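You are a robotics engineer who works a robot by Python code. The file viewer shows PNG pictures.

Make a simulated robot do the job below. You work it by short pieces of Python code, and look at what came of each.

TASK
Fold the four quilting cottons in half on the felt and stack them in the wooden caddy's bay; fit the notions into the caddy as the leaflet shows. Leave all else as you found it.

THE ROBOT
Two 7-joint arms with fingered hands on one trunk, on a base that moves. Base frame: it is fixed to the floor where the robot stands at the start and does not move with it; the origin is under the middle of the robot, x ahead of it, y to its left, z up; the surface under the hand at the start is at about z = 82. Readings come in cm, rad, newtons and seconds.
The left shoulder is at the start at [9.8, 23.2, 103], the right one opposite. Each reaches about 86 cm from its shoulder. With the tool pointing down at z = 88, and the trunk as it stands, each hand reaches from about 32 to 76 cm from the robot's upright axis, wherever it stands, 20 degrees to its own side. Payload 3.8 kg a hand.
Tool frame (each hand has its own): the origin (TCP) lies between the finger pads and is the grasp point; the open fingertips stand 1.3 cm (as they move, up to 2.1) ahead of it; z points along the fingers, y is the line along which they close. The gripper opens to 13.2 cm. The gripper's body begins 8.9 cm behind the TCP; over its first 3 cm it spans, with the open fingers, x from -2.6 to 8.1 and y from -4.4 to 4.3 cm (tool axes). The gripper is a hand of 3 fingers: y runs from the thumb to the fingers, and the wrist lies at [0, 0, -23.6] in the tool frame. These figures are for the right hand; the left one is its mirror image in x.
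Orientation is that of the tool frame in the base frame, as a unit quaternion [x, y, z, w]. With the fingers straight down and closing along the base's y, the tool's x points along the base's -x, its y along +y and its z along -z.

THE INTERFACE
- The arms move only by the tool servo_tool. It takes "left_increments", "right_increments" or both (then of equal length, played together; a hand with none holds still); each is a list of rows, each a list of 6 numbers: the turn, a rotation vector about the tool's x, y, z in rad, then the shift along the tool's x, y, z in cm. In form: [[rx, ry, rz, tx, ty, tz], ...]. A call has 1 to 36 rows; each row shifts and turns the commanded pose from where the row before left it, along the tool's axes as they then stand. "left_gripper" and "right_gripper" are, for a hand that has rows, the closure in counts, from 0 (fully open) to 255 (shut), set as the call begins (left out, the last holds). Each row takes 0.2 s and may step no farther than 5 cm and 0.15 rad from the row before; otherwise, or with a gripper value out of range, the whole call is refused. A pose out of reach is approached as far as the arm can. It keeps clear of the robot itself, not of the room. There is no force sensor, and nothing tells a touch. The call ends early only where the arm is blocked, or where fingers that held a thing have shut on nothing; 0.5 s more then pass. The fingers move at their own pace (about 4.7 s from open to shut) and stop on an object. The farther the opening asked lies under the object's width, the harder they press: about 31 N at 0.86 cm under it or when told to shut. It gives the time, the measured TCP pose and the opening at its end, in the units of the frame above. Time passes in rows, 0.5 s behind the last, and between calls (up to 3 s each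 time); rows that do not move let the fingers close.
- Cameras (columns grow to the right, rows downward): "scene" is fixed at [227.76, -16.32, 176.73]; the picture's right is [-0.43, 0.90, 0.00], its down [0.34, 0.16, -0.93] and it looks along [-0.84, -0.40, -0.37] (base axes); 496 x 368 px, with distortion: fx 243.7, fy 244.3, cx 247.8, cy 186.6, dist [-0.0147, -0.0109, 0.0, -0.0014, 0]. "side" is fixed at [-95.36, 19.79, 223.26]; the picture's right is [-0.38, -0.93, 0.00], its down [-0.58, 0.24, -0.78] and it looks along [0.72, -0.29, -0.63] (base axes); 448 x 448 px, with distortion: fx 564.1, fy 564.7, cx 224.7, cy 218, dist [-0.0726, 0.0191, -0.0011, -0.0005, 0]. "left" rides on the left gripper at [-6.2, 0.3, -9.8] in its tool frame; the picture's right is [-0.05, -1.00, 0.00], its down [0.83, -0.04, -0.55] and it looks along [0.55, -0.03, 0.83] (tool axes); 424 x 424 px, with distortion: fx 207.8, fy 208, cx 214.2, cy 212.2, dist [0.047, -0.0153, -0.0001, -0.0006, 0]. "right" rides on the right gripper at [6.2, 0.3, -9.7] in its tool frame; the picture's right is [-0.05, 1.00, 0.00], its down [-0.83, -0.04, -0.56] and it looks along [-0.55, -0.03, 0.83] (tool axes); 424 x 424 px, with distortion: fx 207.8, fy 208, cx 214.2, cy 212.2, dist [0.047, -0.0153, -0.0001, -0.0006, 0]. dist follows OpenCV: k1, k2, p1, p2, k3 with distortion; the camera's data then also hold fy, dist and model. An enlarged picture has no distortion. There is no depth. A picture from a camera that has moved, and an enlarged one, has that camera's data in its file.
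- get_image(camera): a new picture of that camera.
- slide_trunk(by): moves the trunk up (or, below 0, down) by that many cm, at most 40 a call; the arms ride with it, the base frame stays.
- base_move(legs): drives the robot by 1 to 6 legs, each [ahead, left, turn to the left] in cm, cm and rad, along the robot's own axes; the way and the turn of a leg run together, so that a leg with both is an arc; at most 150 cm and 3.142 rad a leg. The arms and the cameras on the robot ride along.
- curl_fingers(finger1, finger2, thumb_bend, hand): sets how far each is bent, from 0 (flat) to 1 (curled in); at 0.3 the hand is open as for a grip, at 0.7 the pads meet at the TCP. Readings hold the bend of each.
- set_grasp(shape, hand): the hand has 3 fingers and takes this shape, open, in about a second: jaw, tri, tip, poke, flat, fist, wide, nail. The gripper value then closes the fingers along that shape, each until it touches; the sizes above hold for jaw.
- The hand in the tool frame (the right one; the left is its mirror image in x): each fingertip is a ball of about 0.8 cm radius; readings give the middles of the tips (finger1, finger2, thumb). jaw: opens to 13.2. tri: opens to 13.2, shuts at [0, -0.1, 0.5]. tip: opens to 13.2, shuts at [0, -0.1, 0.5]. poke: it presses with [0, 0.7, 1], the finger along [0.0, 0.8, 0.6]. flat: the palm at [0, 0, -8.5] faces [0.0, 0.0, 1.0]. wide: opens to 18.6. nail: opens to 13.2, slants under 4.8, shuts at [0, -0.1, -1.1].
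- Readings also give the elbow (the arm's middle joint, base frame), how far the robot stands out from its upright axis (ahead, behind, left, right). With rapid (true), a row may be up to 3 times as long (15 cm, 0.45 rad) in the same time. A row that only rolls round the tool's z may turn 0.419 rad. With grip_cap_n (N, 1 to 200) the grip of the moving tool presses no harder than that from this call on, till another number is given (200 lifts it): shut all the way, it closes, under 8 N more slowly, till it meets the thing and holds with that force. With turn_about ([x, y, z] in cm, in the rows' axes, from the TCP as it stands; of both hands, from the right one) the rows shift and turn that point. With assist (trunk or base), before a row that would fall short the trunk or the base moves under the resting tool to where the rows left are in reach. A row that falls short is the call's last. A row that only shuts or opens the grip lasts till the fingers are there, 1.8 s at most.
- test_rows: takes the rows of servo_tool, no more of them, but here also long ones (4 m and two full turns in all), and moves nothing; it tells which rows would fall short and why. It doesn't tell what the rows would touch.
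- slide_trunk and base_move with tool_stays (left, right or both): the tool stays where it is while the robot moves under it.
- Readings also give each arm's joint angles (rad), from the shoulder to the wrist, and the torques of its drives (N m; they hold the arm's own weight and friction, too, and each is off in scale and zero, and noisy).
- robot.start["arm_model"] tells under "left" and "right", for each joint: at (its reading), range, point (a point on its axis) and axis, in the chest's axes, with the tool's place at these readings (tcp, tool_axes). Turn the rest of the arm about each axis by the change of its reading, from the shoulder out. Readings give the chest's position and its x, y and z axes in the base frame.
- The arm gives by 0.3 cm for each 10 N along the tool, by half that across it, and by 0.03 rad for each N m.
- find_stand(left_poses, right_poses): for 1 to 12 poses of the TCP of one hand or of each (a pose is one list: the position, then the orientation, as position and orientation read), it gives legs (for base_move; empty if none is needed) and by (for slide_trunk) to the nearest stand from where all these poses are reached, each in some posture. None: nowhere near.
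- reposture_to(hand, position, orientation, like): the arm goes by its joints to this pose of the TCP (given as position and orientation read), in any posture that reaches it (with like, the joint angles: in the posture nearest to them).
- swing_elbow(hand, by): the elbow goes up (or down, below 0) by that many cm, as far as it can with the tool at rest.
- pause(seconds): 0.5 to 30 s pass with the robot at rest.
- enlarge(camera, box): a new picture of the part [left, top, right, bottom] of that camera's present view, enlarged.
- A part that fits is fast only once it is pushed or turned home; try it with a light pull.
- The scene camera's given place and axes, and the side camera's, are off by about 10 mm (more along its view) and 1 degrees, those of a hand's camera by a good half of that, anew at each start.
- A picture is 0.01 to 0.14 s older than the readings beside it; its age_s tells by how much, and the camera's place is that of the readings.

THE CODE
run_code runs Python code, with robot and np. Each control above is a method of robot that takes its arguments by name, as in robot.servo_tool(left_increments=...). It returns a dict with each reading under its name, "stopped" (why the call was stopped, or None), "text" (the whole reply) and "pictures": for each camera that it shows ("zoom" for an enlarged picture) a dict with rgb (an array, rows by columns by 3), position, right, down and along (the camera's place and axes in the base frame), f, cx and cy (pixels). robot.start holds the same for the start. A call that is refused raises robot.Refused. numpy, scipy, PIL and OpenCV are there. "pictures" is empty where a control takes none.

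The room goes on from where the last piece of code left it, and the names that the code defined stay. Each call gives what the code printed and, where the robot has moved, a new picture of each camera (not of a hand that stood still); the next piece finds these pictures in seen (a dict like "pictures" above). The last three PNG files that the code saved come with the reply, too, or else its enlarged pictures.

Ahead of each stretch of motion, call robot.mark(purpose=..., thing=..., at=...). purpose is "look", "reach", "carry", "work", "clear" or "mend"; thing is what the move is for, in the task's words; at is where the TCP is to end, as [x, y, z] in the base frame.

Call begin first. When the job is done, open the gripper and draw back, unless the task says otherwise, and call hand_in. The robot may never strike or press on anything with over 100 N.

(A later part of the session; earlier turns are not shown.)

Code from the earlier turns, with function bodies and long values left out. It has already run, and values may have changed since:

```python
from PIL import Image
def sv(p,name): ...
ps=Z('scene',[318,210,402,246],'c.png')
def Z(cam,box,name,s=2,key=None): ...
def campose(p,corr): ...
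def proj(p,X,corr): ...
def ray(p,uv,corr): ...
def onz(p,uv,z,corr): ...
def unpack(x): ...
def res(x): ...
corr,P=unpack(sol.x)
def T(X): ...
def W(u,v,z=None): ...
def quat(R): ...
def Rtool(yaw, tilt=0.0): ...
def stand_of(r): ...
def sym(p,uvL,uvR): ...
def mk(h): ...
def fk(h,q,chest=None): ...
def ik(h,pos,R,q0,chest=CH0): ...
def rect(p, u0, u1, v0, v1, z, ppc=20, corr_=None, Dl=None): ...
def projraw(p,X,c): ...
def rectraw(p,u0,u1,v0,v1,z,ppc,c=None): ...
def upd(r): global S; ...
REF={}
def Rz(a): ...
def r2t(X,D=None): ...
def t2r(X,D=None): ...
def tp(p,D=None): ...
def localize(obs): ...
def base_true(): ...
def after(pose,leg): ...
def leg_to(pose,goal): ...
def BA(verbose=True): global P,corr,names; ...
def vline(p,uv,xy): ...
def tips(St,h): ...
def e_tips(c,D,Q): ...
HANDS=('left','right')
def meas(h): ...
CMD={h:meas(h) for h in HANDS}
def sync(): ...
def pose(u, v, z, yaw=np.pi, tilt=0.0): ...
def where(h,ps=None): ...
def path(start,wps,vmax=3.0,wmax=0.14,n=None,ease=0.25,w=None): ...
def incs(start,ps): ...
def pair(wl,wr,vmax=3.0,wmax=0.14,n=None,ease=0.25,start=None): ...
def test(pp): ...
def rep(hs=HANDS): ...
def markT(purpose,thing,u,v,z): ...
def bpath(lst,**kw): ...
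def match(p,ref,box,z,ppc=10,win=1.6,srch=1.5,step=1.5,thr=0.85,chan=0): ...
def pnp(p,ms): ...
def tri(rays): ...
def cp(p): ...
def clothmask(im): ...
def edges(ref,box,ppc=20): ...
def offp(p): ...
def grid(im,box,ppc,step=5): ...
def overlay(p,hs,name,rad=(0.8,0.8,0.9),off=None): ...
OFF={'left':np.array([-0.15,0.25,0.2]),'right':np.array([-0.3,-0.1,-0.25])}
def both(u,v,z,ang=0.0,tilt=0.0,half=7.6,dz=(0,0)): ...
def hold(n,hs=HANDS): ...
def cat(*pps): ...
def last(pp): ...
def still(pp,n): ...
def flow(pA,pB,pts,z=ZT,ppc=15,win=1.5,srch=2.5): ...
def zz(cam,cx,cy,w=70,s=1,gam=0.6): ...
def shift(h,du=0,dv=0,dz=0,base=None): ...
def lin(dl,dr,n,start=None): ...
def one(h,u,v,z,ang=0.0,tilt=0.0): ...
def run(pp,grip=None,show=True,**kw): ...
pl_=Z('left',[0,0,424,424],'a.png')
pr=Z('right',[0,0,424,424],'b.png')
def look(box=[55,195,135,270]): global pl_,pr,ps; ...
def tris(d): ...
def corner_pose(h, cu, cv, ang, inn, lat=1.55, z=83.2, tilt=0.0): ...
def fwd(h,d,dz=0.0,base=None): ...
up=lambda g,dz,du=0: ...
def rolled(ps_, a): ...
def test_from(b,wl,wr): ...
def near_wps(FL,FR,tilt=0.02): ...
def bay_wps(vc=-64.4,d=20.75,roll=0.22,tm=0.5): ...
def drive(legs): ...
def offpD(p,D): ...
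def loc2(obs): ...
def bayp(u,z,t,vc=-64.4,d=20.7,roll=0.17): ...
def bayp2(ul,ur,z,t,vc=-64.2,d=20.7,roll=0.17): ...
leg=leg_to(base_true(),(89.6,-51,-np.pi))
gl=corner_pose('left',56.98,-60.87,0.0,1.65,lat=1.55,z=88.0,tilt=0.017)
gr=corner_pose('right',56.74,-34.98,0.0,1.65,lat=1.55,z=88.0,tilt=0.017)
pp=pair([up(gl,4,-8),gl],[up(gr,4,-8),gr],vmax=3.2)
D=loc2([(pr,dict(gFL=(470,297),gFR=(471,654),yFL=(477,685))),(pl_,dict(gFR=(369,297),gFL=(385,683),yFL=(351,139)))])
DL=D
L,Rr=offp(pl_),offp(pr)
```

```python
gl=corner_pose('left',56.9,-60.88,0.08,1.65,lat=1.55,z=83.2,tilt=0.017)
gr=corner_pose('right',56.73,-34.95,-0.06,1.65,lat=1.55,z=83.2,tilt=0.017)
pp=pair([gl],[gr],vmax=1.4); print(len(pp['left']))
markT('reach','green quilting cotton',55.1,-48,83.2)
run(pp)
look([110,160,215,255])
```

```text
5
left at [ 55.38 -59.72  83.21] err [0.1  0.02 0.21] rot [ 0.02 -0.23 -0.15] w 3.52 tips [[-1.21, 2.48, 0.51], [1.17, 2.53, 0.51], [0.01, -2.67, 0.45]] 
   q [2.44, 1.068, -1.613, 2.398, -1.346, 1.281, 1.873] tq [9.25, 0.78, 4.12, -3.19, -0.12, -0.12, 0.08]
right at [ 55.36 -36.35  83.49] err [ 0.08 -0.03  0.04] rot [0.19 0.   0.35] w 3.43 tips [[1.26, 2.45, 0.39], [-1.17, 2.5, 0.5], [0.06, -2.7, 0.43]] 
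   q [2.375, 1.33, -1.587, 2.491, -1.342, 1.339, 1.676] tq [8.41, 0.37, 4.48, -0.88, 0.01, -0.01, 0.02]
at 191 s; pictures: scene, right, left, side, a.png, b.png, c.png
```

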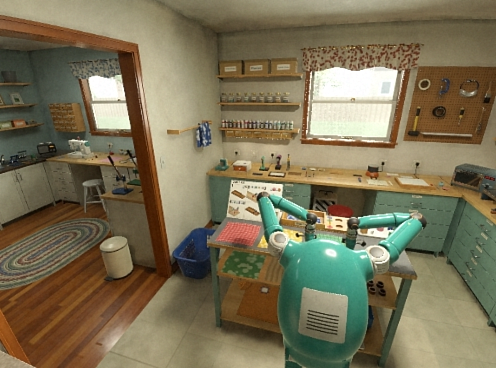

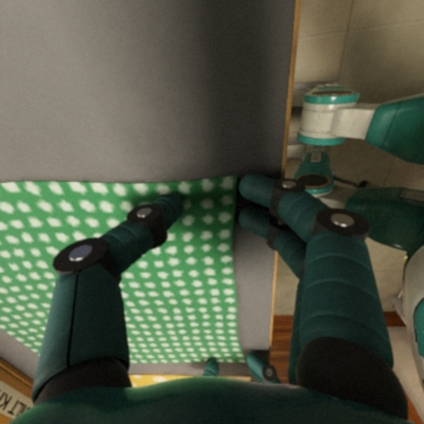

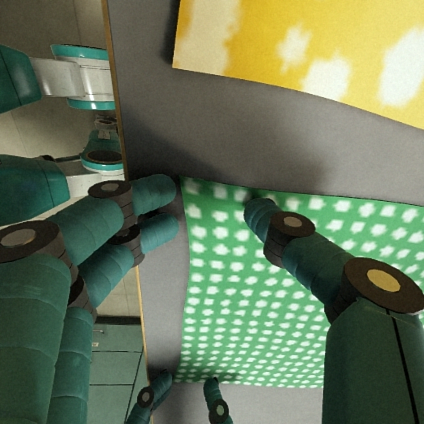

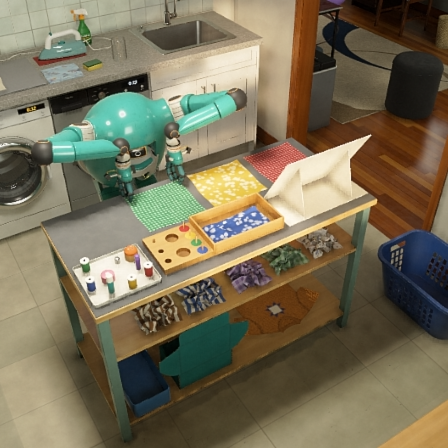

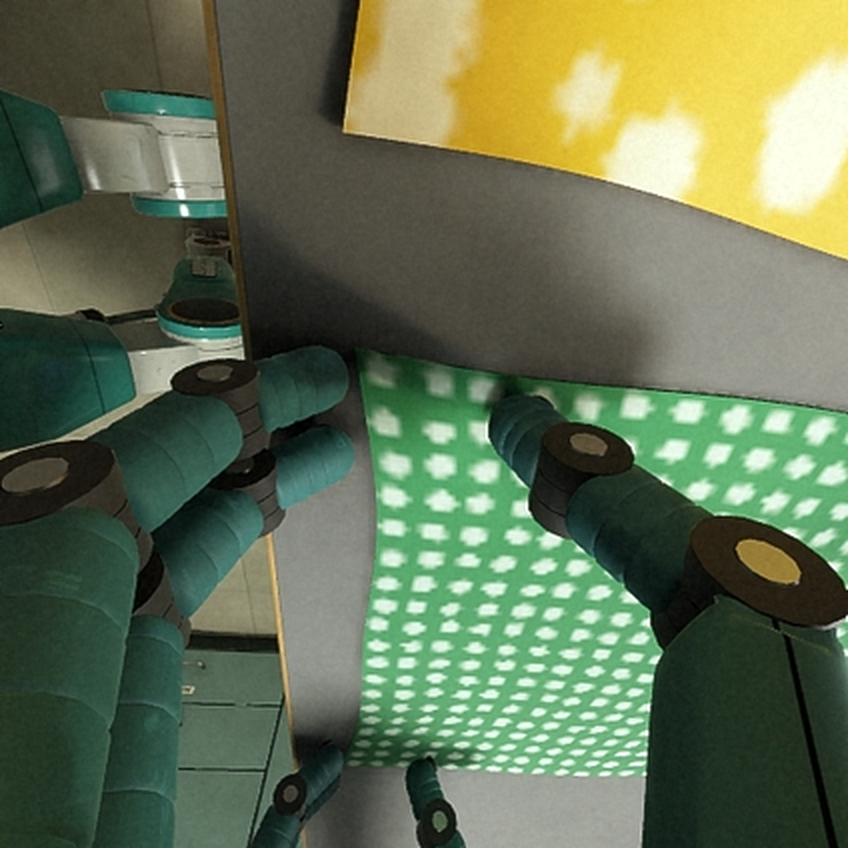

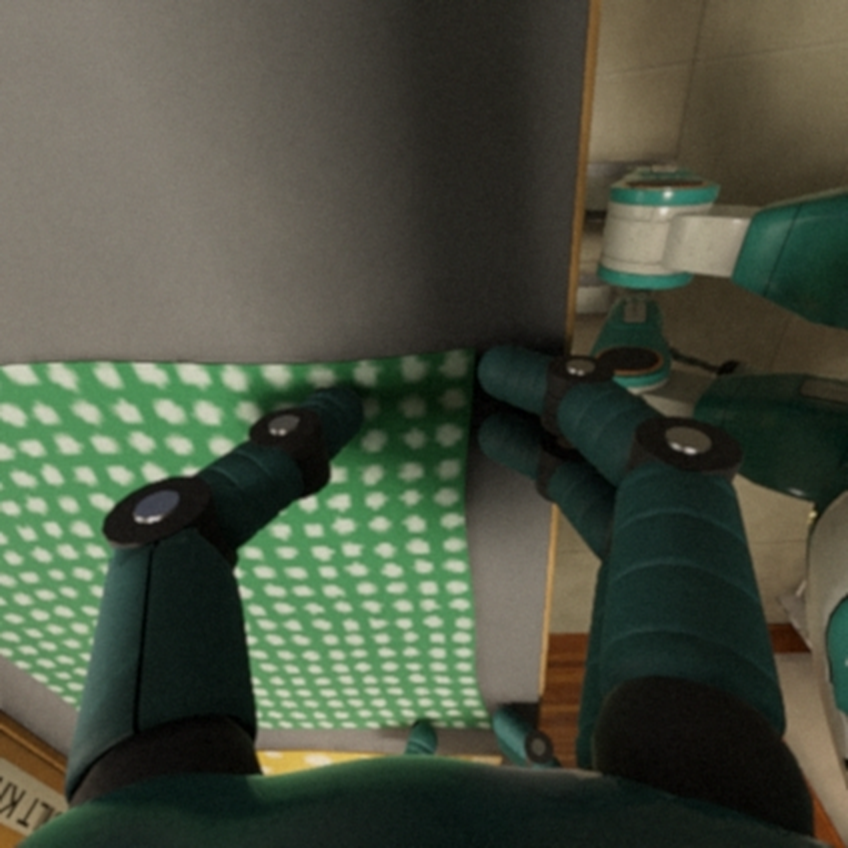

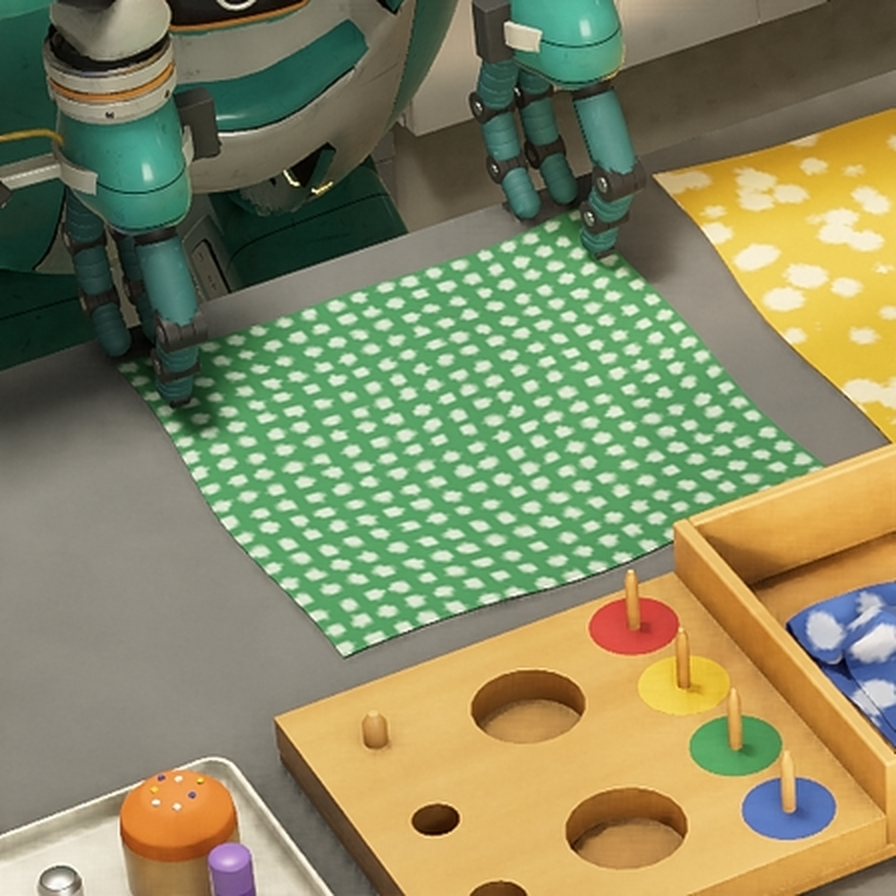

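```python
def edge_close(dzs,fw=1.5):
    pp={h:[fwd(h,fw*min(1,(i+1)/6),dzs[h]) for i in range(8)] for h in HANDS}
    return run(pp,255)
edge_close({'left':0.0,'right':-0.14})
markT('work','green quilting cotton',52.5,-48,87.5)
pp=lin((-1.0,0.35,4.2),(-1.0,-0.35,4.2),5)
run(pp)
look([110,160,215,255])
```

```text
left at [ 53.89 -59.77  83.21] err [0.08 0.1  0.21] rot [-0.09 -0.    0.01] w 0.0 tips [[-1.26, 0.81, 0.57], [1.12, 0.78, 0.63], [0.02, -0.87, 0.44]] 
   q [2.428, 1.075, -1.614, 2.356, -1.351, 1.292, 1.826] tq [9.55, 0.63, 3.43, -2.53, -0.22, 0.48, 0.07]
right at [ 53.94 -36.29  83.59] err [ 0.17 -0.04  0.28] rot [-0.05 -0.1   0.1 ] w 0.0 tips [[1.24, 0.76, 0.55], [-1.26, 0.89, 0.64], [-0.01, -0.69, 0.51]] 
   q [2.363, 1.332, -1.583, 2.442, -1.34, 1.346, 1.628] tq [8.02, 0.88, 3.81, -1.04, -0.57, 0.07, 0.12]
left at [ 52.79 -59.39  87.2 ] err [-0.02  0.1   0.  ] rot [-0.   -0.07  0.01] w 0.0 tips [[-1.18, 0.43, 0.46], [1.25, 0.38, 0.44], [0.0, -0.69, 0.29]] 
   q [2.505, 1.094, -1.571, 2.286, -1.225, 1.351, 1.745] tq [10.85, 1.32, 4.91, -3.16, 0.26, 0.75, 0.07]
right at [ 52.81 -36.58  87.54] err [ 0.03 -0.02  0.03] rot [-0.14 -0.03  0.11] w 0.0 tips [[1.22, 0.45, 0.49], [-1.26, 0.47, 0.43], [-0.03, -0.42, 0.32]] 
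   q [2.428, 1.342, -1.518, 2.37, -1.22, 1.422, 1.567] tq [9.41, 0.93, 5.04, -1.59, 0.06, 0.65, 0.15]
at 195 s; pictures: scene, right, left, side, a.png, b.png, c.png
```

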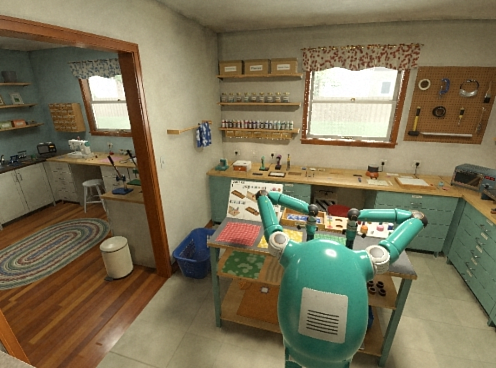

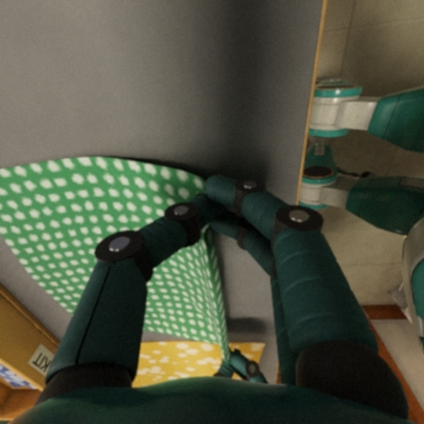

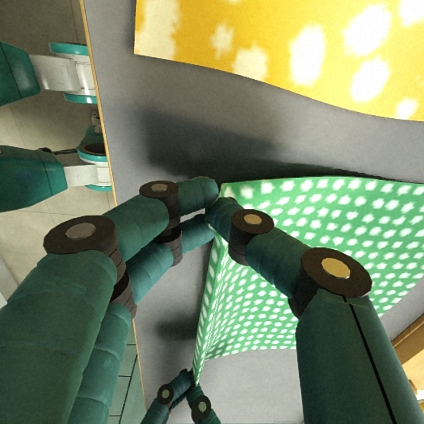

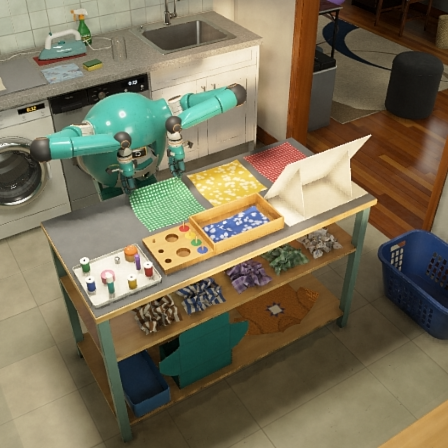

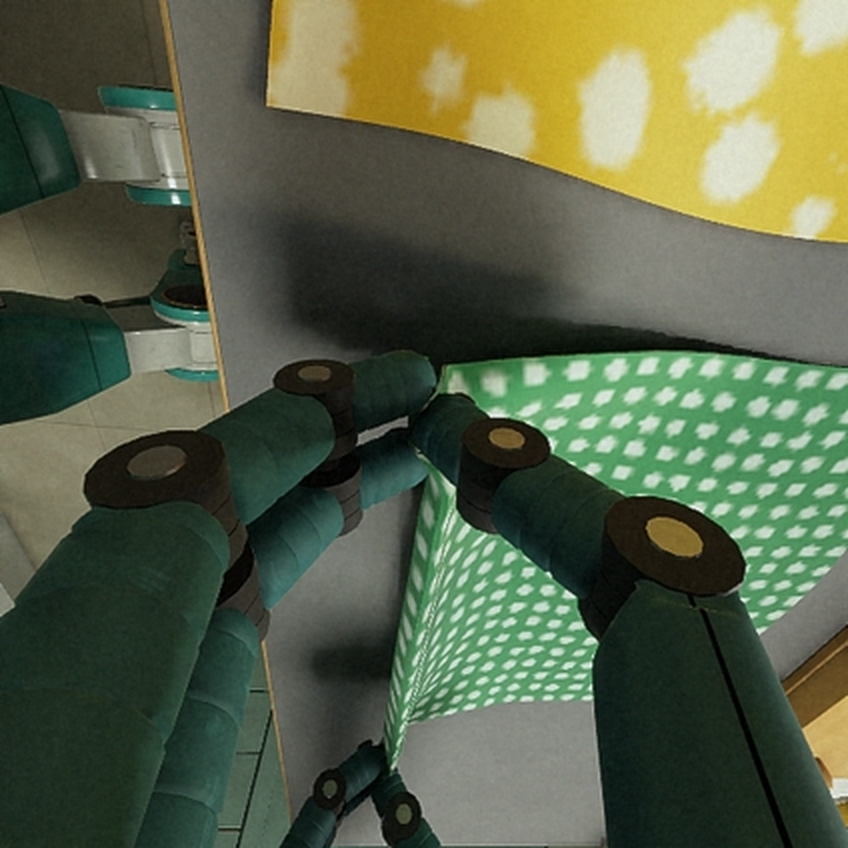

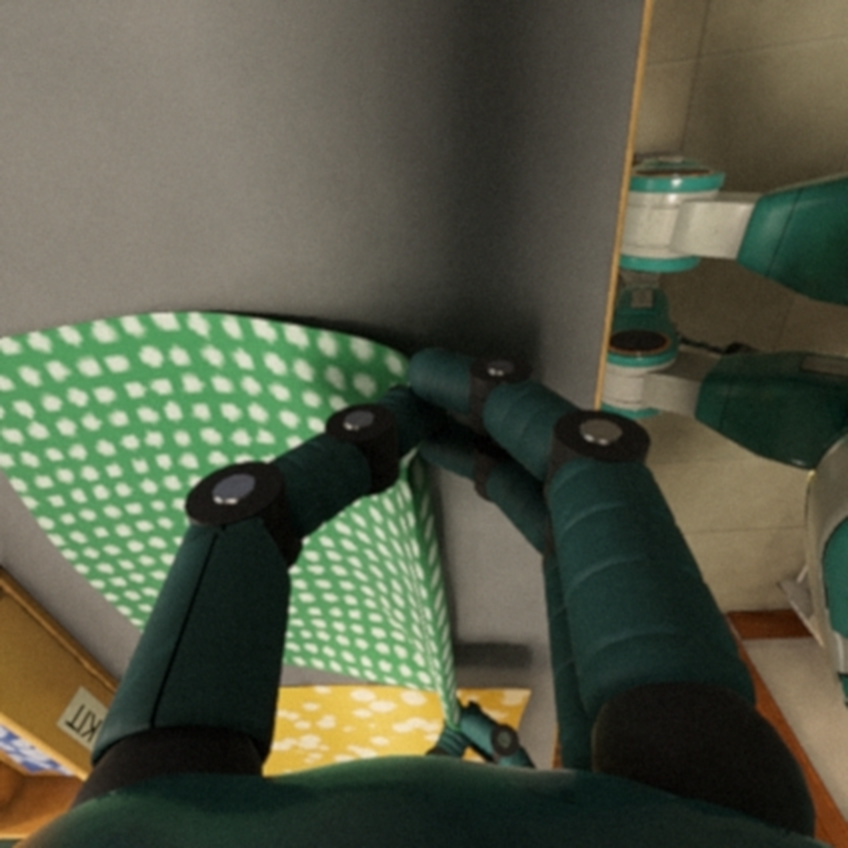

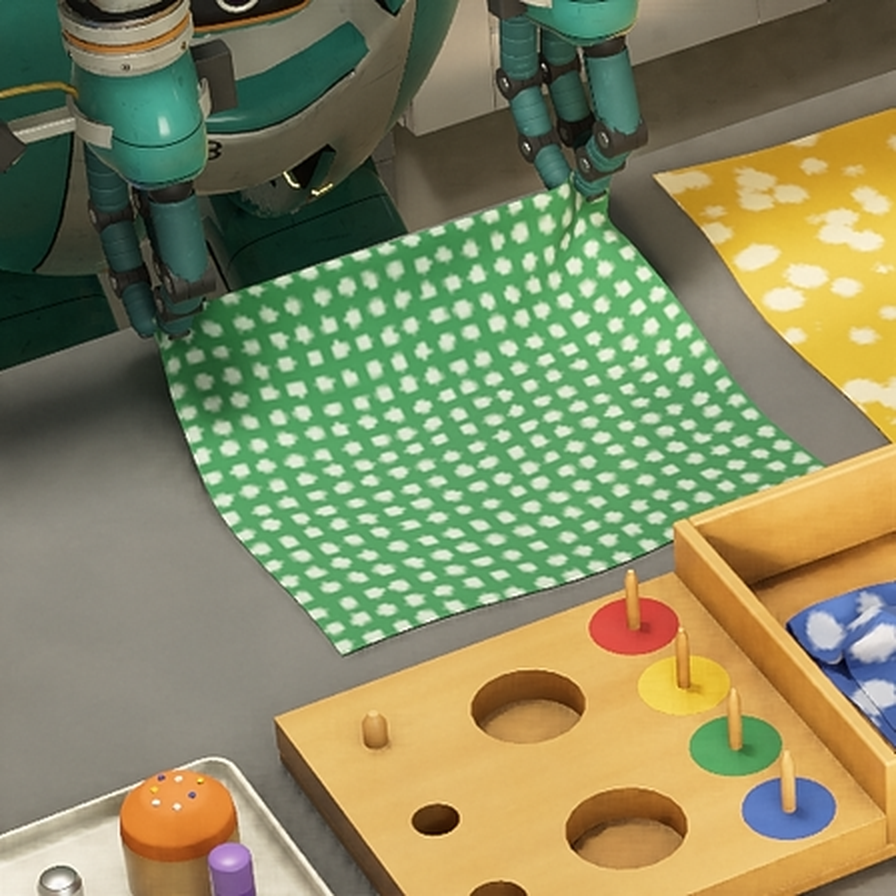

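```python
nom=lambda h:where(h,CMD[h])+OFF[h]
print(nom('left'),nom('right'))
def fold_wps(vl0,vr0,vl1,vr1,ul,ur,uc=43.5,al=0.0,ar=0.0):
    # arc over the crease, ending at ul, ur
    wl=[];wr=[]
    for f,du,z,t in [(0.3,5.6,91.3,-0.03),(0.55,0,92.8,-0.1),(0.8,None,90.8,-0.18),(0.95,None,87.6,-0.25),(1,None,84.8,-0.28)]:
        for w,h,v0,v1,ue,a in ((wl,'left',vl0,vl1,ul,al),(wr,'right',vr0,vr1,ur,ar)):
            u=uc+du if du is not None else ue+{90.8:5.0,87.6:1.5,84.8:0}[z]
            w.append(one(h,u,v0+(v1-v0)*f,z,a*(1-f),t))
    return wl,wr
wl,wr=fold_wps(-58.7,-37.1,-58.45,-36.85,33.3,33.2,al=0.08,ar=-0.06)
pp=pair(wl,wr,vmax=1.8); print(len(pp['left']),test(pp))
markT('work','green quilting cotton',33.2,-47.6,84.8)
run(pp)
look([110,160,215,255])
```

```text
[ 52.64 -59.24  87.4 ] [ 52.49 -36.66  87.26]
20 every row is in reach
left fingertips at the last pose, as now bent (base frame): [[86.0, -41.3, 84.2], [85.4, -39.0, 84.2], [84.7, -40.5, 84.1]]
right fingertips at the last pose, as now bent (base frame): [[80.0, -17.8, 84.7], [80.7, -20.1, 84.7], [79.5, -19.2, 84.7]]
left at [ 33.43 -58.67  84.59] err [-0.02  0.03 -0.01] rot [-0.17  0.21  0.12] w 0.0 tips [[-1.18, 0.43, 0.46], [1.28, 0.41, 0.54], [0.0, -0.69, 0.29]] 
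   q [2.276, 0.763, -1.585, 1.192, -1.087, 1.649, 0.899] tq [15.9, 3.41, 5.1, -2.25, 0.17, 0.05, 0.16]
right at [ 33.46 -36.82  85.11] err [-0.03 -0.07  0.06] rot [-0.27  0.33 -0.03] w 0.0 tips [[1.22, 0.45, 0.49], [-1.18, 0.46, 0.4], [-0.03, -0.42, 0.32]] 
   q [2.244, 0.93, -1.569, 1.274, -1.108, 1.686, 0.81] tq [15.83, 3.73, 5.92, -0.64, 0.2, 0.16, 0.21]
at 200 s; pictures: scene, right, left, side, a.png, b.png, c.png
```

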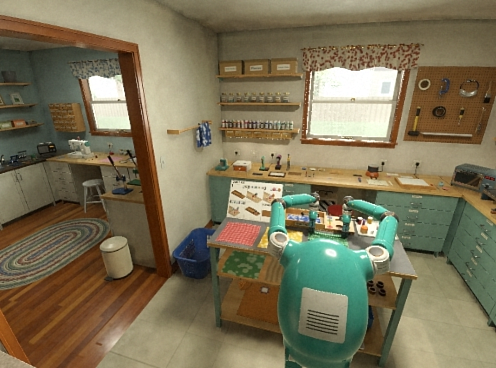

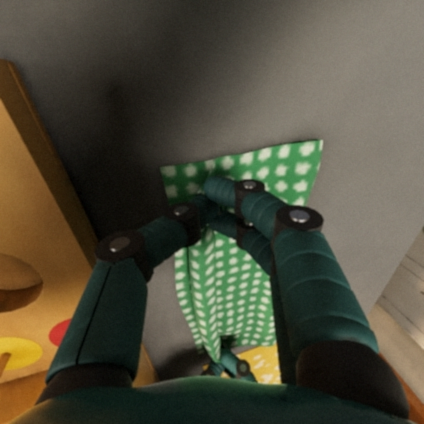

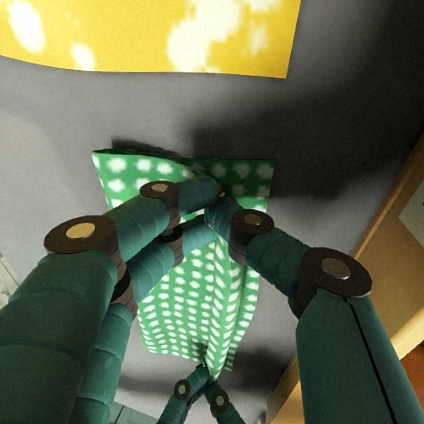

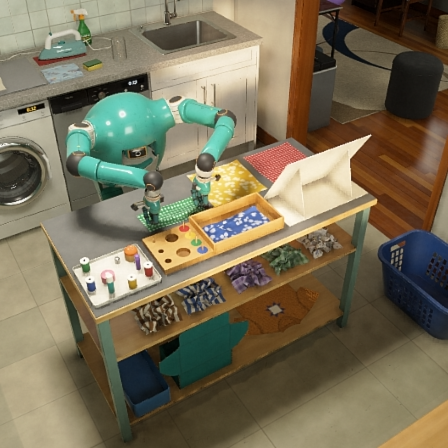

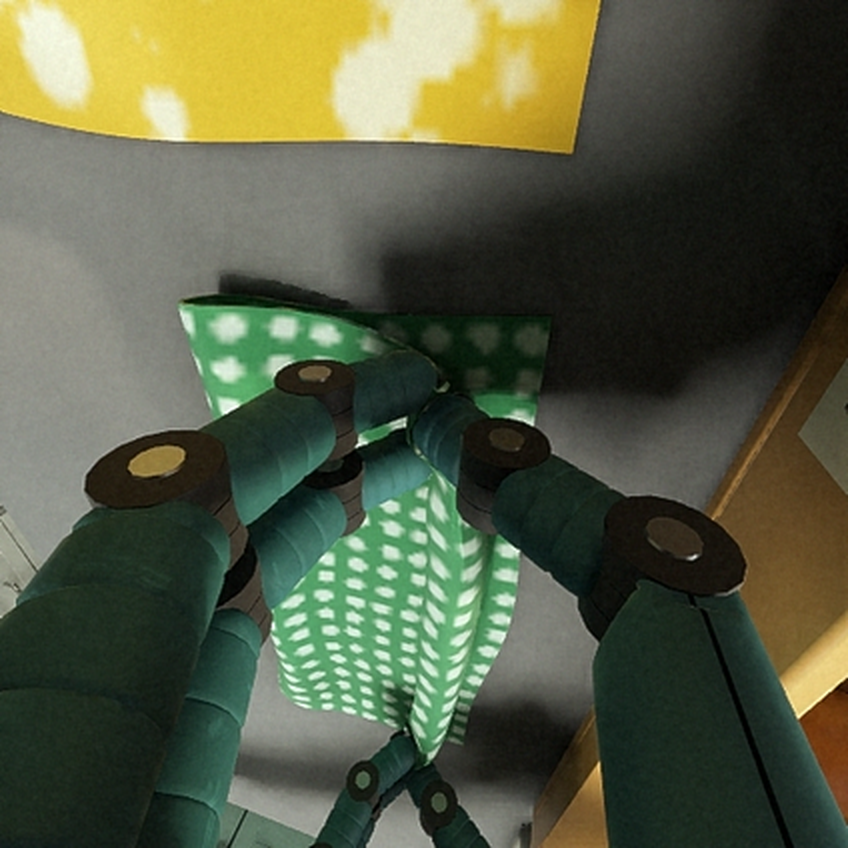

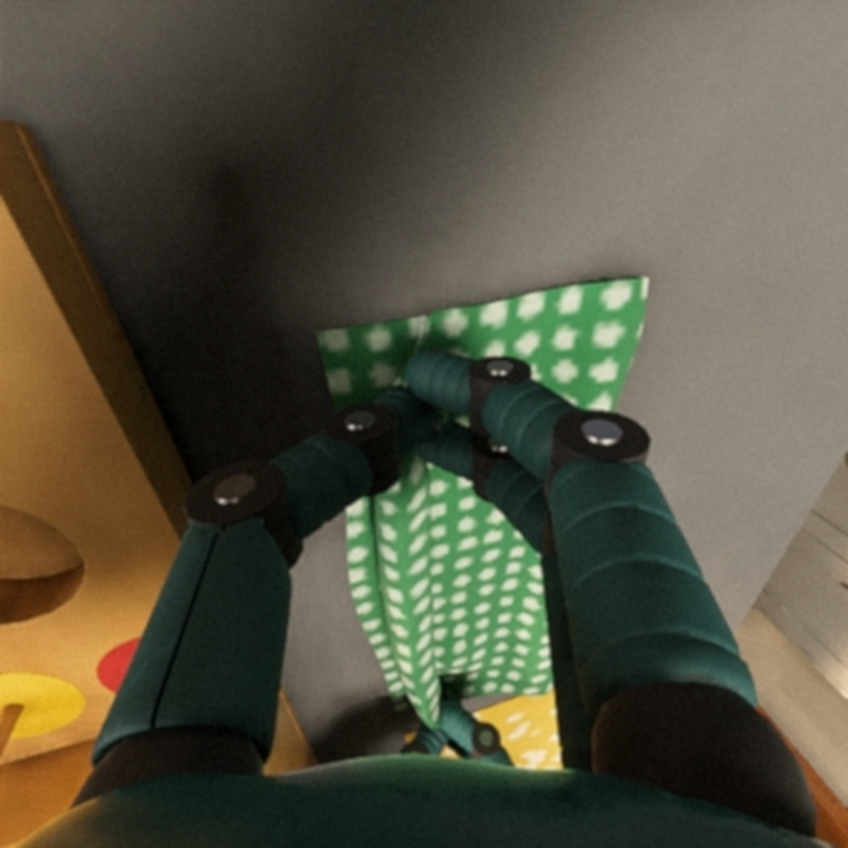

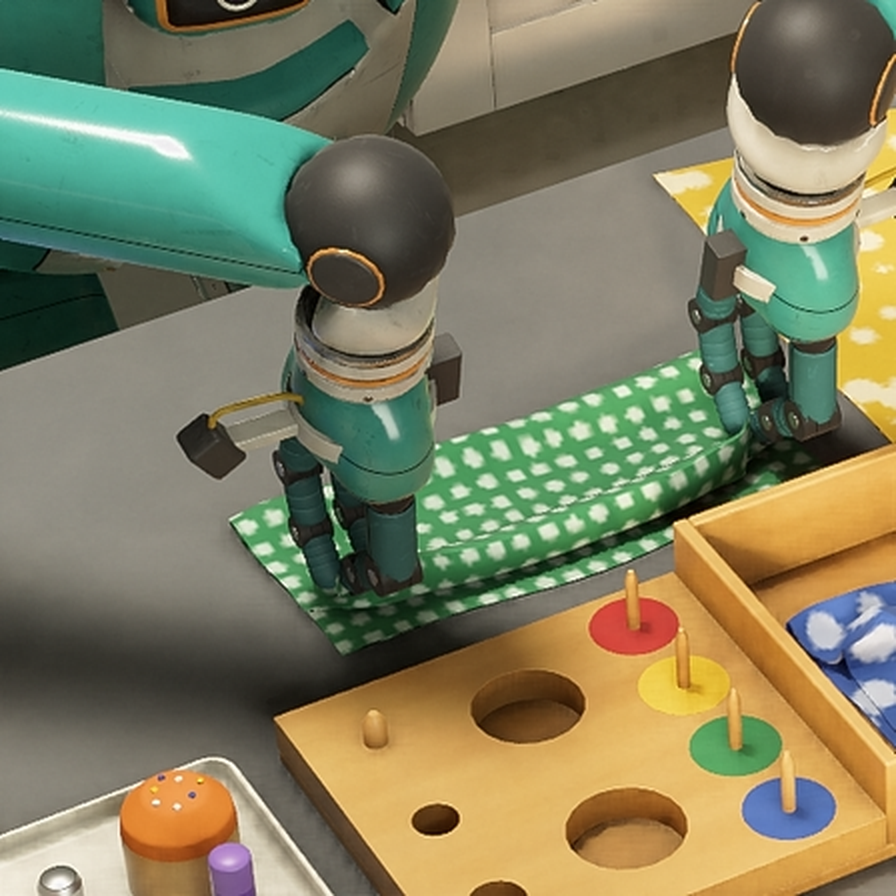

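```python
L,Rr=offp(pl_),offp(pr)
o=tris(dict(cr=dict(r=(648,277),s=(229,520)),br=dict(r=(317,332),s=(343,655))))
for z in (83,83.5,84): print('crease left',T(onz(L,(179,305),z,corr)),proj(ps,onz(L,(179,305),z,corr),corr))
print('bl',T(onz(L,(552,317),82.12,corr)))
for uv in [(450,441),(560,402),(690,353)]: print(uv,T(onz(ps,uv,83.4,corr)))
p,im=zz('left',160,180,150); Image.fromarray(im).resize((848,848),Image.LANCZOS).save('a.png')
```

```text
cr [ 43.06 -34.76  81.62] [0.1, 0.1]
br [ 30.59 -34.78  82.16] [0.11, 0.11]
crease left [ 41.3  -59.98  83.  ] [711.87 349.47]
crease left [ 40.8  -60.19  83.5 ] [720.21 345.03]
crease left [ 40.3 -60.4  84. ] [728.58 340.56]
bl [ 30.5  -60.78  82.12]
(450, 441) [ 40.94 -45.44  83.4 ]
(560, 402) [ 40.93 -51.37  83.4 ]
(690, 353) [ 41.12 -58.67  83.4 ]
at 200 s; pictures: a.png
```

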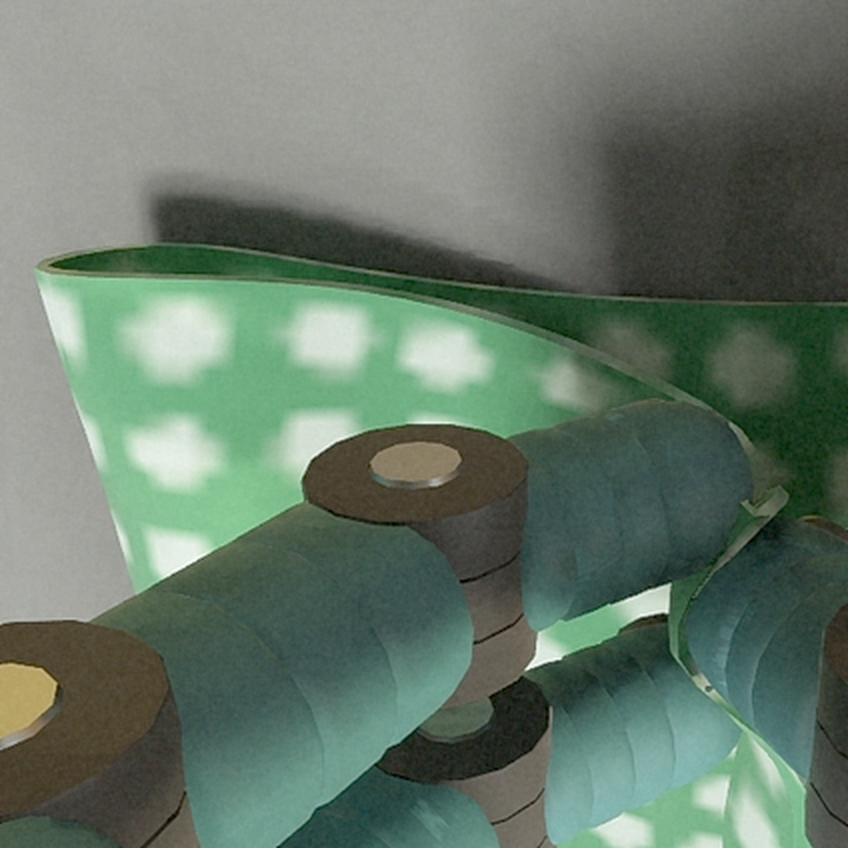

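```python
for nm,uv in [('apex',(600,492)),('front',(600,532)),('crease',(560,402))]:
    for z in [82.5,83.0,83.5,84,84.5,85,85.5]:
        X=onz(ps,uv,z,corr); print(nm,T(X),proj(L,X,corr).round(),proj(Rr,X,corr).round())
im=rect(REF['s_green'],29,59,-63,-33,82.12,ppc=28); Image.fromarray(im).save('a.png')
p,im=zz('left',195,305,140); Image.fromarray(im).resize((848,848),Image.LANCZOS).save('b.png')
p,im=zz('side',176,212,40); Image.fromarray(im).resize((848,848),Image.LANCZOS).save('c.png')
```

```text
apex [ 34.69 -50.18  82.5 ] [393. 561.] [454. 599.]
apex [ 34.11 -49.9   83.  ] [402. 579.] [446. 607.]
apex [ 33.53 -49.61  83.5 ] [413. 598.] [438. 616.]
apex [ 32.95 -49.33  84.  ] [423. 618.] [429. 625.]
apex [ 32.36 -49.05  84.5 ] [434. 639.] [419. 635.]
apex [ 31.78 -48.77  85.  ] [446. 660.] [409. 645.]
apex [ 31.2  -48.49  85.5 ] [458. 683.] [398. 656.]
front [ 31.98 -48.73  82.5 ] [455. 601.] [401. 596.]
front [ 31.41 -48.45  83.  ] [466. 619.] [392. 605.]
front [ 30.84 -48.18  83.5 ] [477. 638.] [381. 614.]
front [ 30.27 -47.9   84.  ] [488. 659.] [370. 623.]
front [ 29.7  -47.63  84.5 ] [501. 680.] [358. 634.]
front [ 29.13 -47.35  85.  ] [513. 702.] [345. 645.]
front [ 28.56 -47.07  85.5 ] [527. 725.] [331. 657.]
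crease [ 42.02 -51.89  82.5 ] [226. 491.] [575. 582.]
crease [ 41.41 -51.6   83.  ] [232. 508.] [571. 589.]
crease [ 40.8  -51.31  83.5 ] [239. 525.] [566. 597.]
crease [ 40.2  -51.03  84.  ] [246. 543.] [562. 604.]
crease [ 39.59 -50.74  84.5 ] [254. 561.] [557. 613.]
crease [ 38.99 -50.45  85.  ] [261. 581.] [551. 622.]
crease [ 38.38 -50.16  85.5 ] [270. 601.] [546. 631.]
at 200 s; pictures: a.png, b.png, c.png
```

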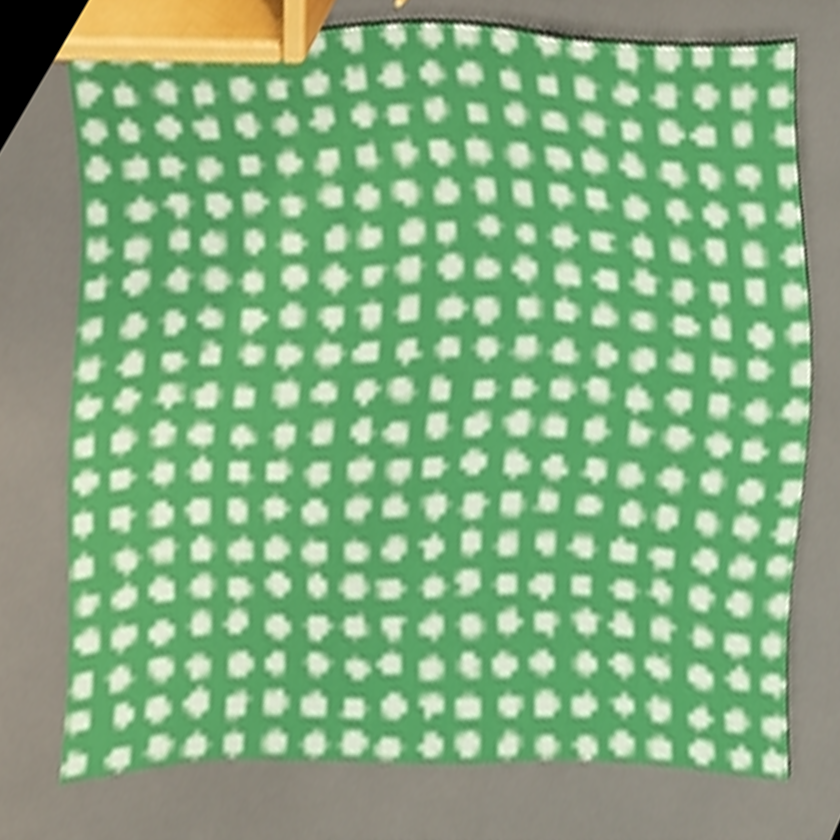

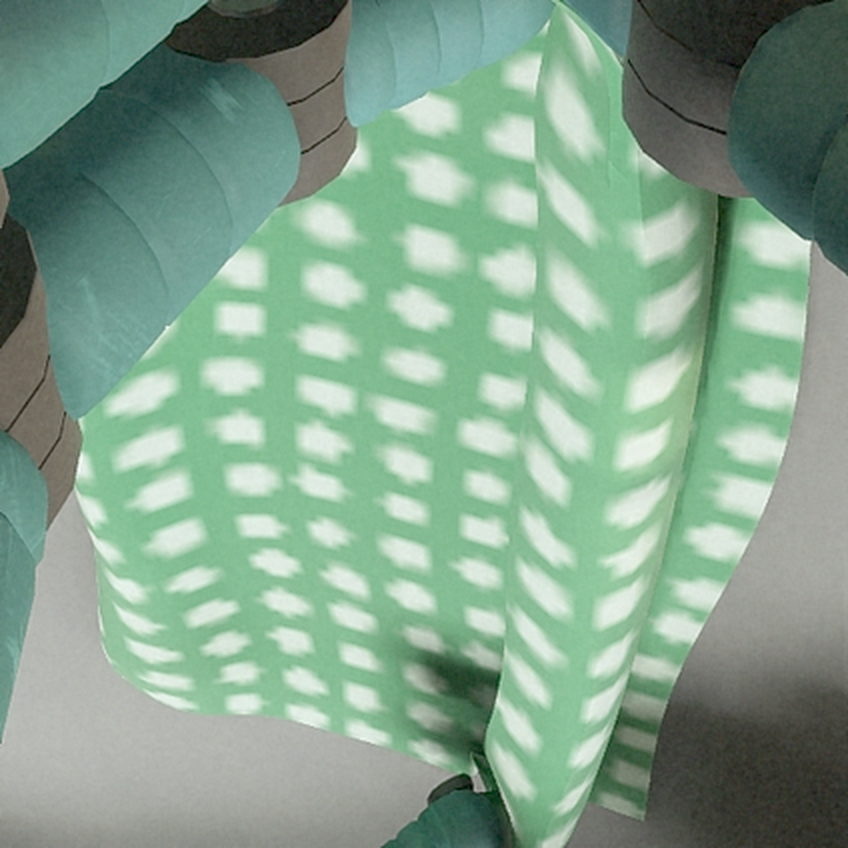

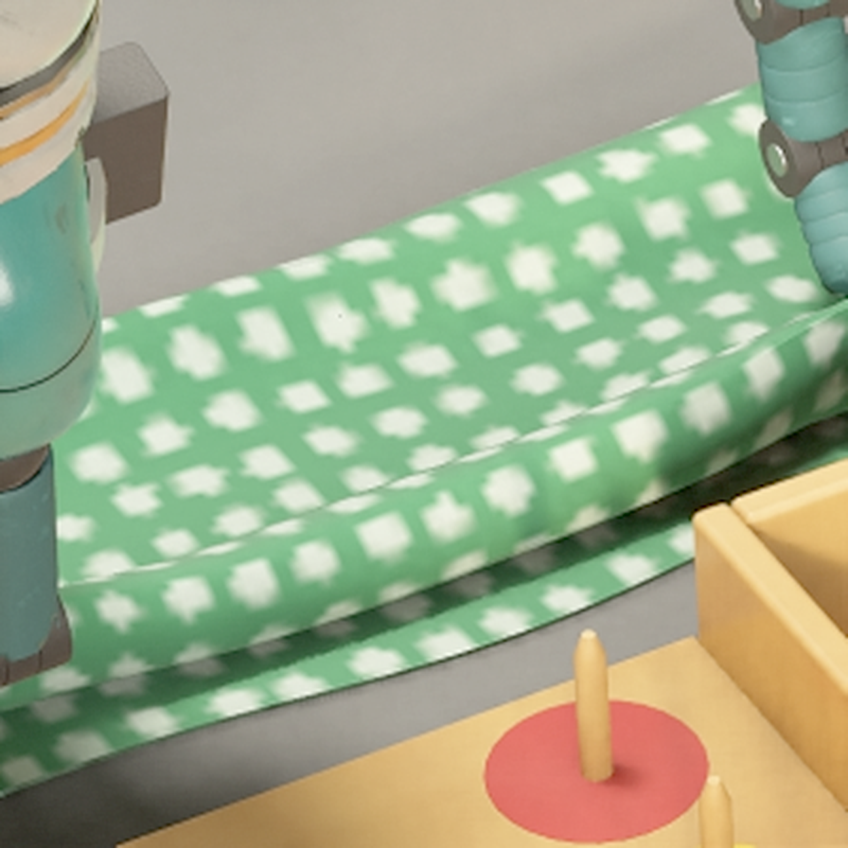

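```python
markT('clear','green quilting cotton',36,-47.6,89)
wl=[one('left',32.7,-58.45,85.4,0,-0.2),one('left',32.6,-58.45,87.4,0,-0.1),one('left',36,-58.5,89.0,0,0.0)]
wr=[one('right',32.6,-36.85,85.4,0,-0.2),one('right',32.5,-36.85,87.4,0,-0.1),one('right',36,-36.7,89.0,0,0.0)]
pp=cat(hold(4),pair(wl,wr,vmax=1.2)); print(len(pp['left']))
run(pp,194)
look([110,160,215,255])
```

```text
12
left at [ 36.1  -58.78  88.76] err [-0.04 -0.04 -0.04] rot [-0.13 -0.02  0.1 ] w 3.32 tips [[-1.2, 2.41, 0.54], [1.22, 2.37, 0.52], [-0.01, -2.49, 0.4]] 
   q [2.419, 0.949, -1.6, 1.632, -1.218, 1.475, 1.162] tq [14.29, 2.02, 6.39, -3.3, 0.22, 0.13, 0.05]
right at [ 36.33 -36.66  89.33] err [ 0.04 -0.05  0.08] rot [-0.23 -0.05  0.01] w 3.15 tips [[1.19, 2.4, 0.51], [-1.19, 2.45, 0.49], [-0.02, -2.48, 0.42]] 
   q [2.37, 1.14, -1.559, 1.71, -1.234, 1.525, 1.054] tq [13.69, 1.99, 6.57, -1.75, 0.21, 0.07, 0.09]
at 203 s; pictures: scene, right, left, side, a.png, b.png, c.png
```

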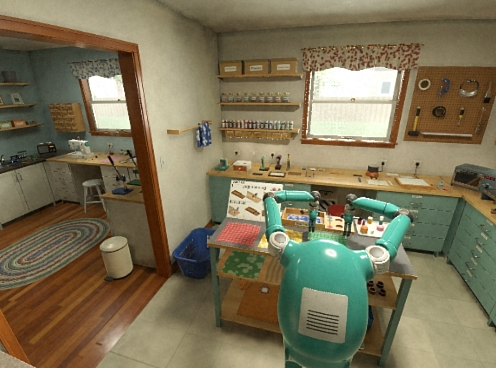

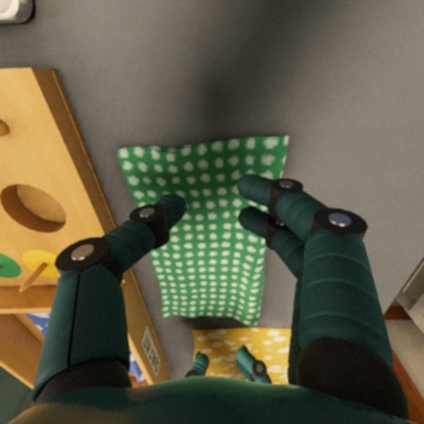

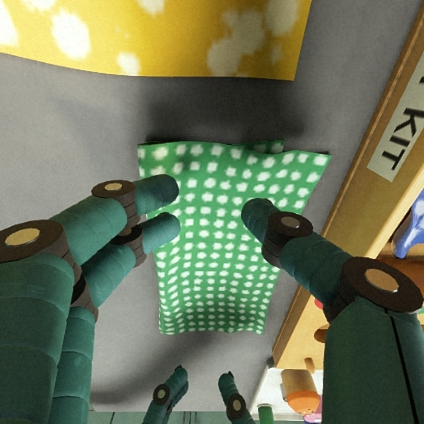

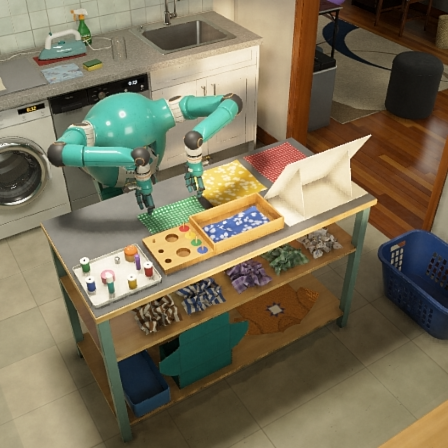

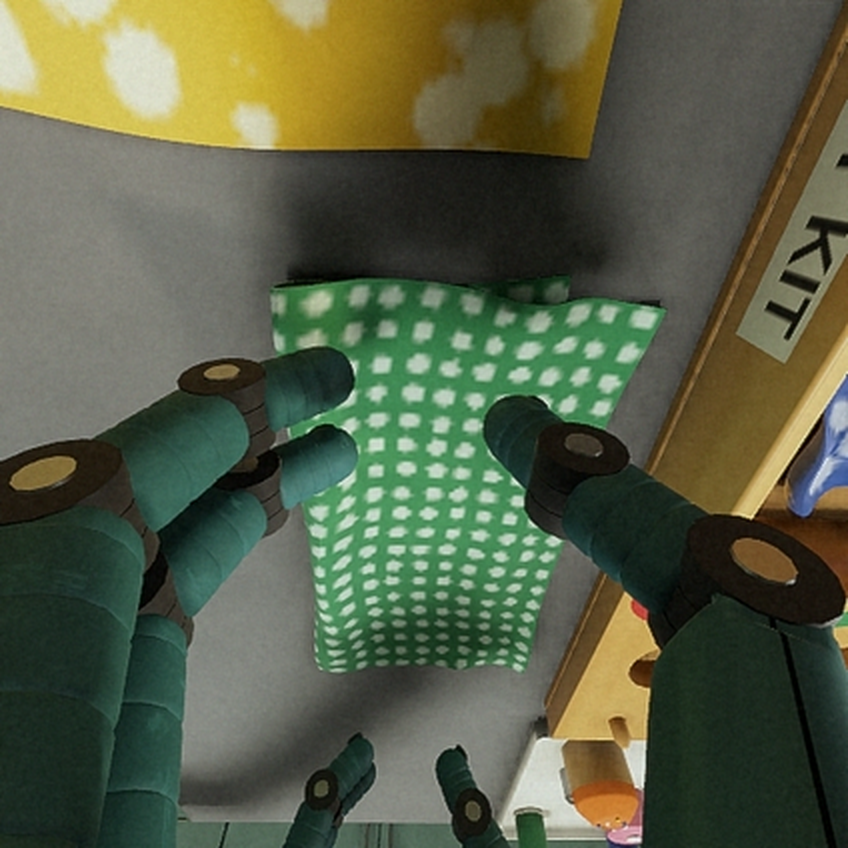

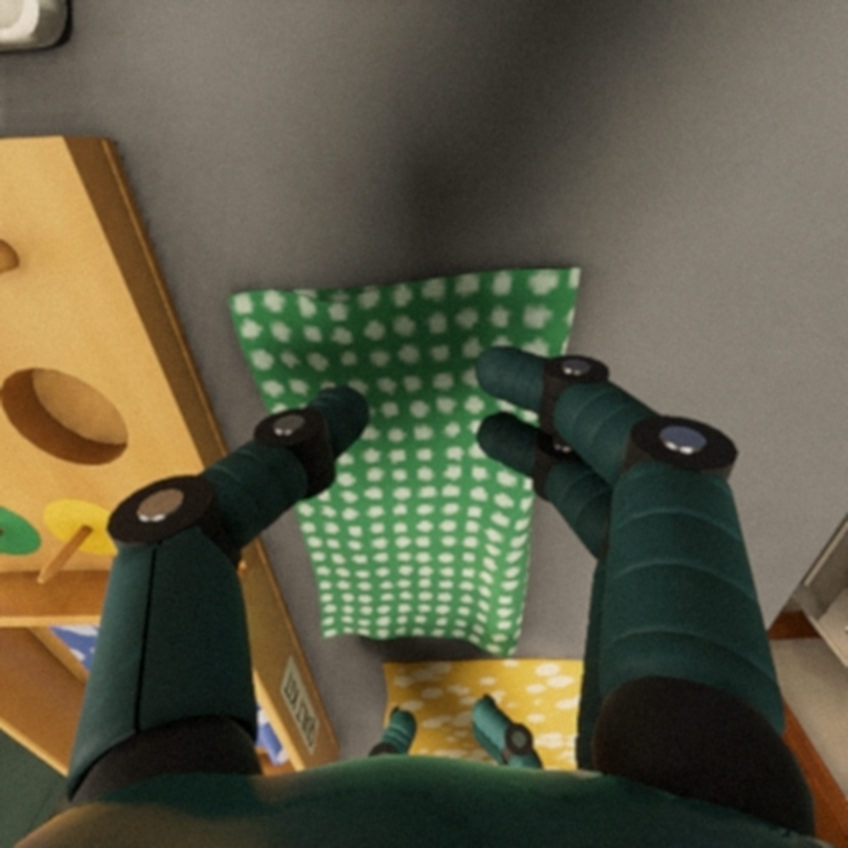

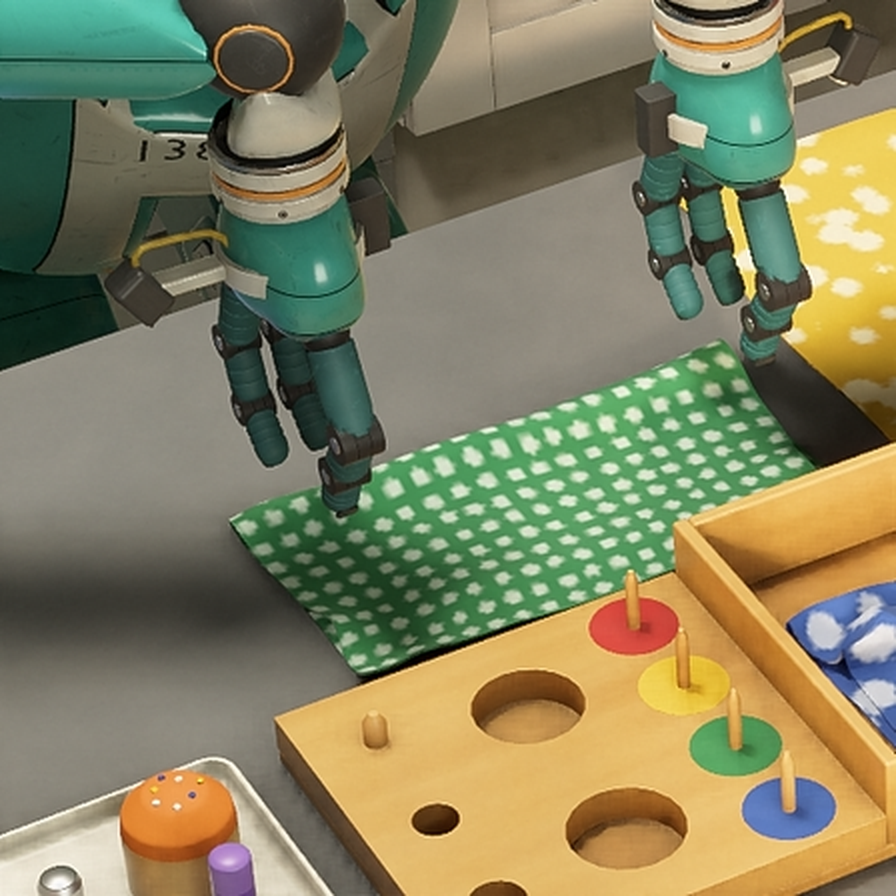

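```python
L,Rr=offp(pl_),offp(pr)
o=tris(dict(cr=dict(r=(581,267),s=(229,520),l=(319,671)),cl=dict(l=(271,290),s=(724,339),r=(514,655)),tr=dict(r=(229,297),s=(360,675),l=(524,672)),tl=dict(l=(667,308),r=(324,637))))
print('under-left',T(onz(L,(571,276),82.12,corr)))
for uv in [(271,290),(275,335),(288,430),(305,520),(315,600)]: print('l',uv,T(onz(L,uv,83.2,corr)))
for uv in [(581,267),(575,310),(568,350),(533,490),(528,560)]: print('r',uv,T(onz(Rr,uv,82.7,corr)))
for uv in [(250,512),(310,492),(450,440),(560,402),(690,352)]: print('s',uv,T(onz(ps,uv,83.3,corr)))
```

```text
cr [ 42.05 -34.3   82.59] [0.16, 0.1, 0.08]
cl [ 40.8  -60.36  83.89] [0.04, 0.08, 0.09]
tr [ 28.14 -34.62  82.72] [0.14, 0.2, 0.12]
tl [ 27.1  -59.89  82.59] [0.08, 0.08]
under-left [ 30.6  -60.74  82.12]
l (271, 290) [ 41.02 -60.12  83.2 ]
l (275, 335) [ 41.13 -58.52  83.2 ]
l (288, 430) [ 41.22 -54.41  83.2 ]
l (305, 520) [ 41.1  -49.24  83.2 ]
l (315, 600) [ 41.25 -43.02  83.2 ]
r (581, 267) [ 42.16 -34.35  82.7 ]
r (575, 310) [ 42.16 -36.05  82.7 ]
r (568, 350) [ 42.1  -37.82  82.7 ]
r (533, 490) [ 41.26 -45.93  82.7 ]
r (528, 560) [ 41.43 -51.73  82.7 ]
s (250, 512) [ 41.08 -35.    83.3 ]
s (310, 492) [ 40.98 -38.06  83.3 ]
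s (450, 440) [ 41.13 -45.53  83.3 ]
s (560, 402) [ 41.05 -51.43  83.3 ]
s (690, 352) [ 41.32 -58.77  83.3 ]
at 203 s; pictures: none, as the robot has not moved
```

```python
gl=corner_pose('left',41.15,-60.3,0.0,1.3,lat=1.9,z=83.3,tilt=0.035)
gr=corner_pose('right',42.17,-34.38,-0.03,1.3,lat=1.9,z=83.2,tilt=0.035)
pp=pair([up(gl,3.2,-0.2),gl],[up(gr,3.2,-0.2),gr],vmax=1.6)
print(len(pp['left']),test(pp))
markT('reach','folded green quilting cotton',40.4,-47.3,83.3)
run(pp)
look([110,160,215,255])
```

```text
8 every row is in reach
left fingertips at the last pose, as now bent (base frame): [[94.2, -39.2, 82.4], [93.6, -36.9, 82.4], [89.1, -39.3, 82.8]]
right fingertips at the last pose, as now bent (base frame): [[89.1, -14.9, 82.9], [89.6, -17.2, 82.8], [84.5, -17.2, 83.2]]
left at [ 40.02 -58.59  83.11] err [0.01 0.07 0.01] rot [-0.1  -0.14 -0.05] w 3.34 tips [[-1.2, 2.41, 0.54], [1.22, 2.37, 0.52], [-0.01, -2.49, 0.4]] 
   q [2.354, 0.984, -1.635, 1.868, -1.346, 1.346, 1.344] tq [13.1, 1.34, 5.72, -3.33, 0.06, 0.07, 0.06]
right at [ 41.11 -36.18  83.6 ] err [ 0.01 -0.04  0.15] rot [-0.16 -0.08  0.11] w 3.16 tips [[1.19, 2.4, 0.51], [-1.22, 2.37, 0.53], [-0.02, -2.48, 0.42]] 
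   q [2.309, 1.223, -1.613, 1.993, -1.351, 1.375, 1.255] tq [10.83, 1.59, 5.9, -0.94, 0.1, -0.02, 0.07]
at 205 s; pictures: scene, right, left, side, a.png, b.png, c.png
```

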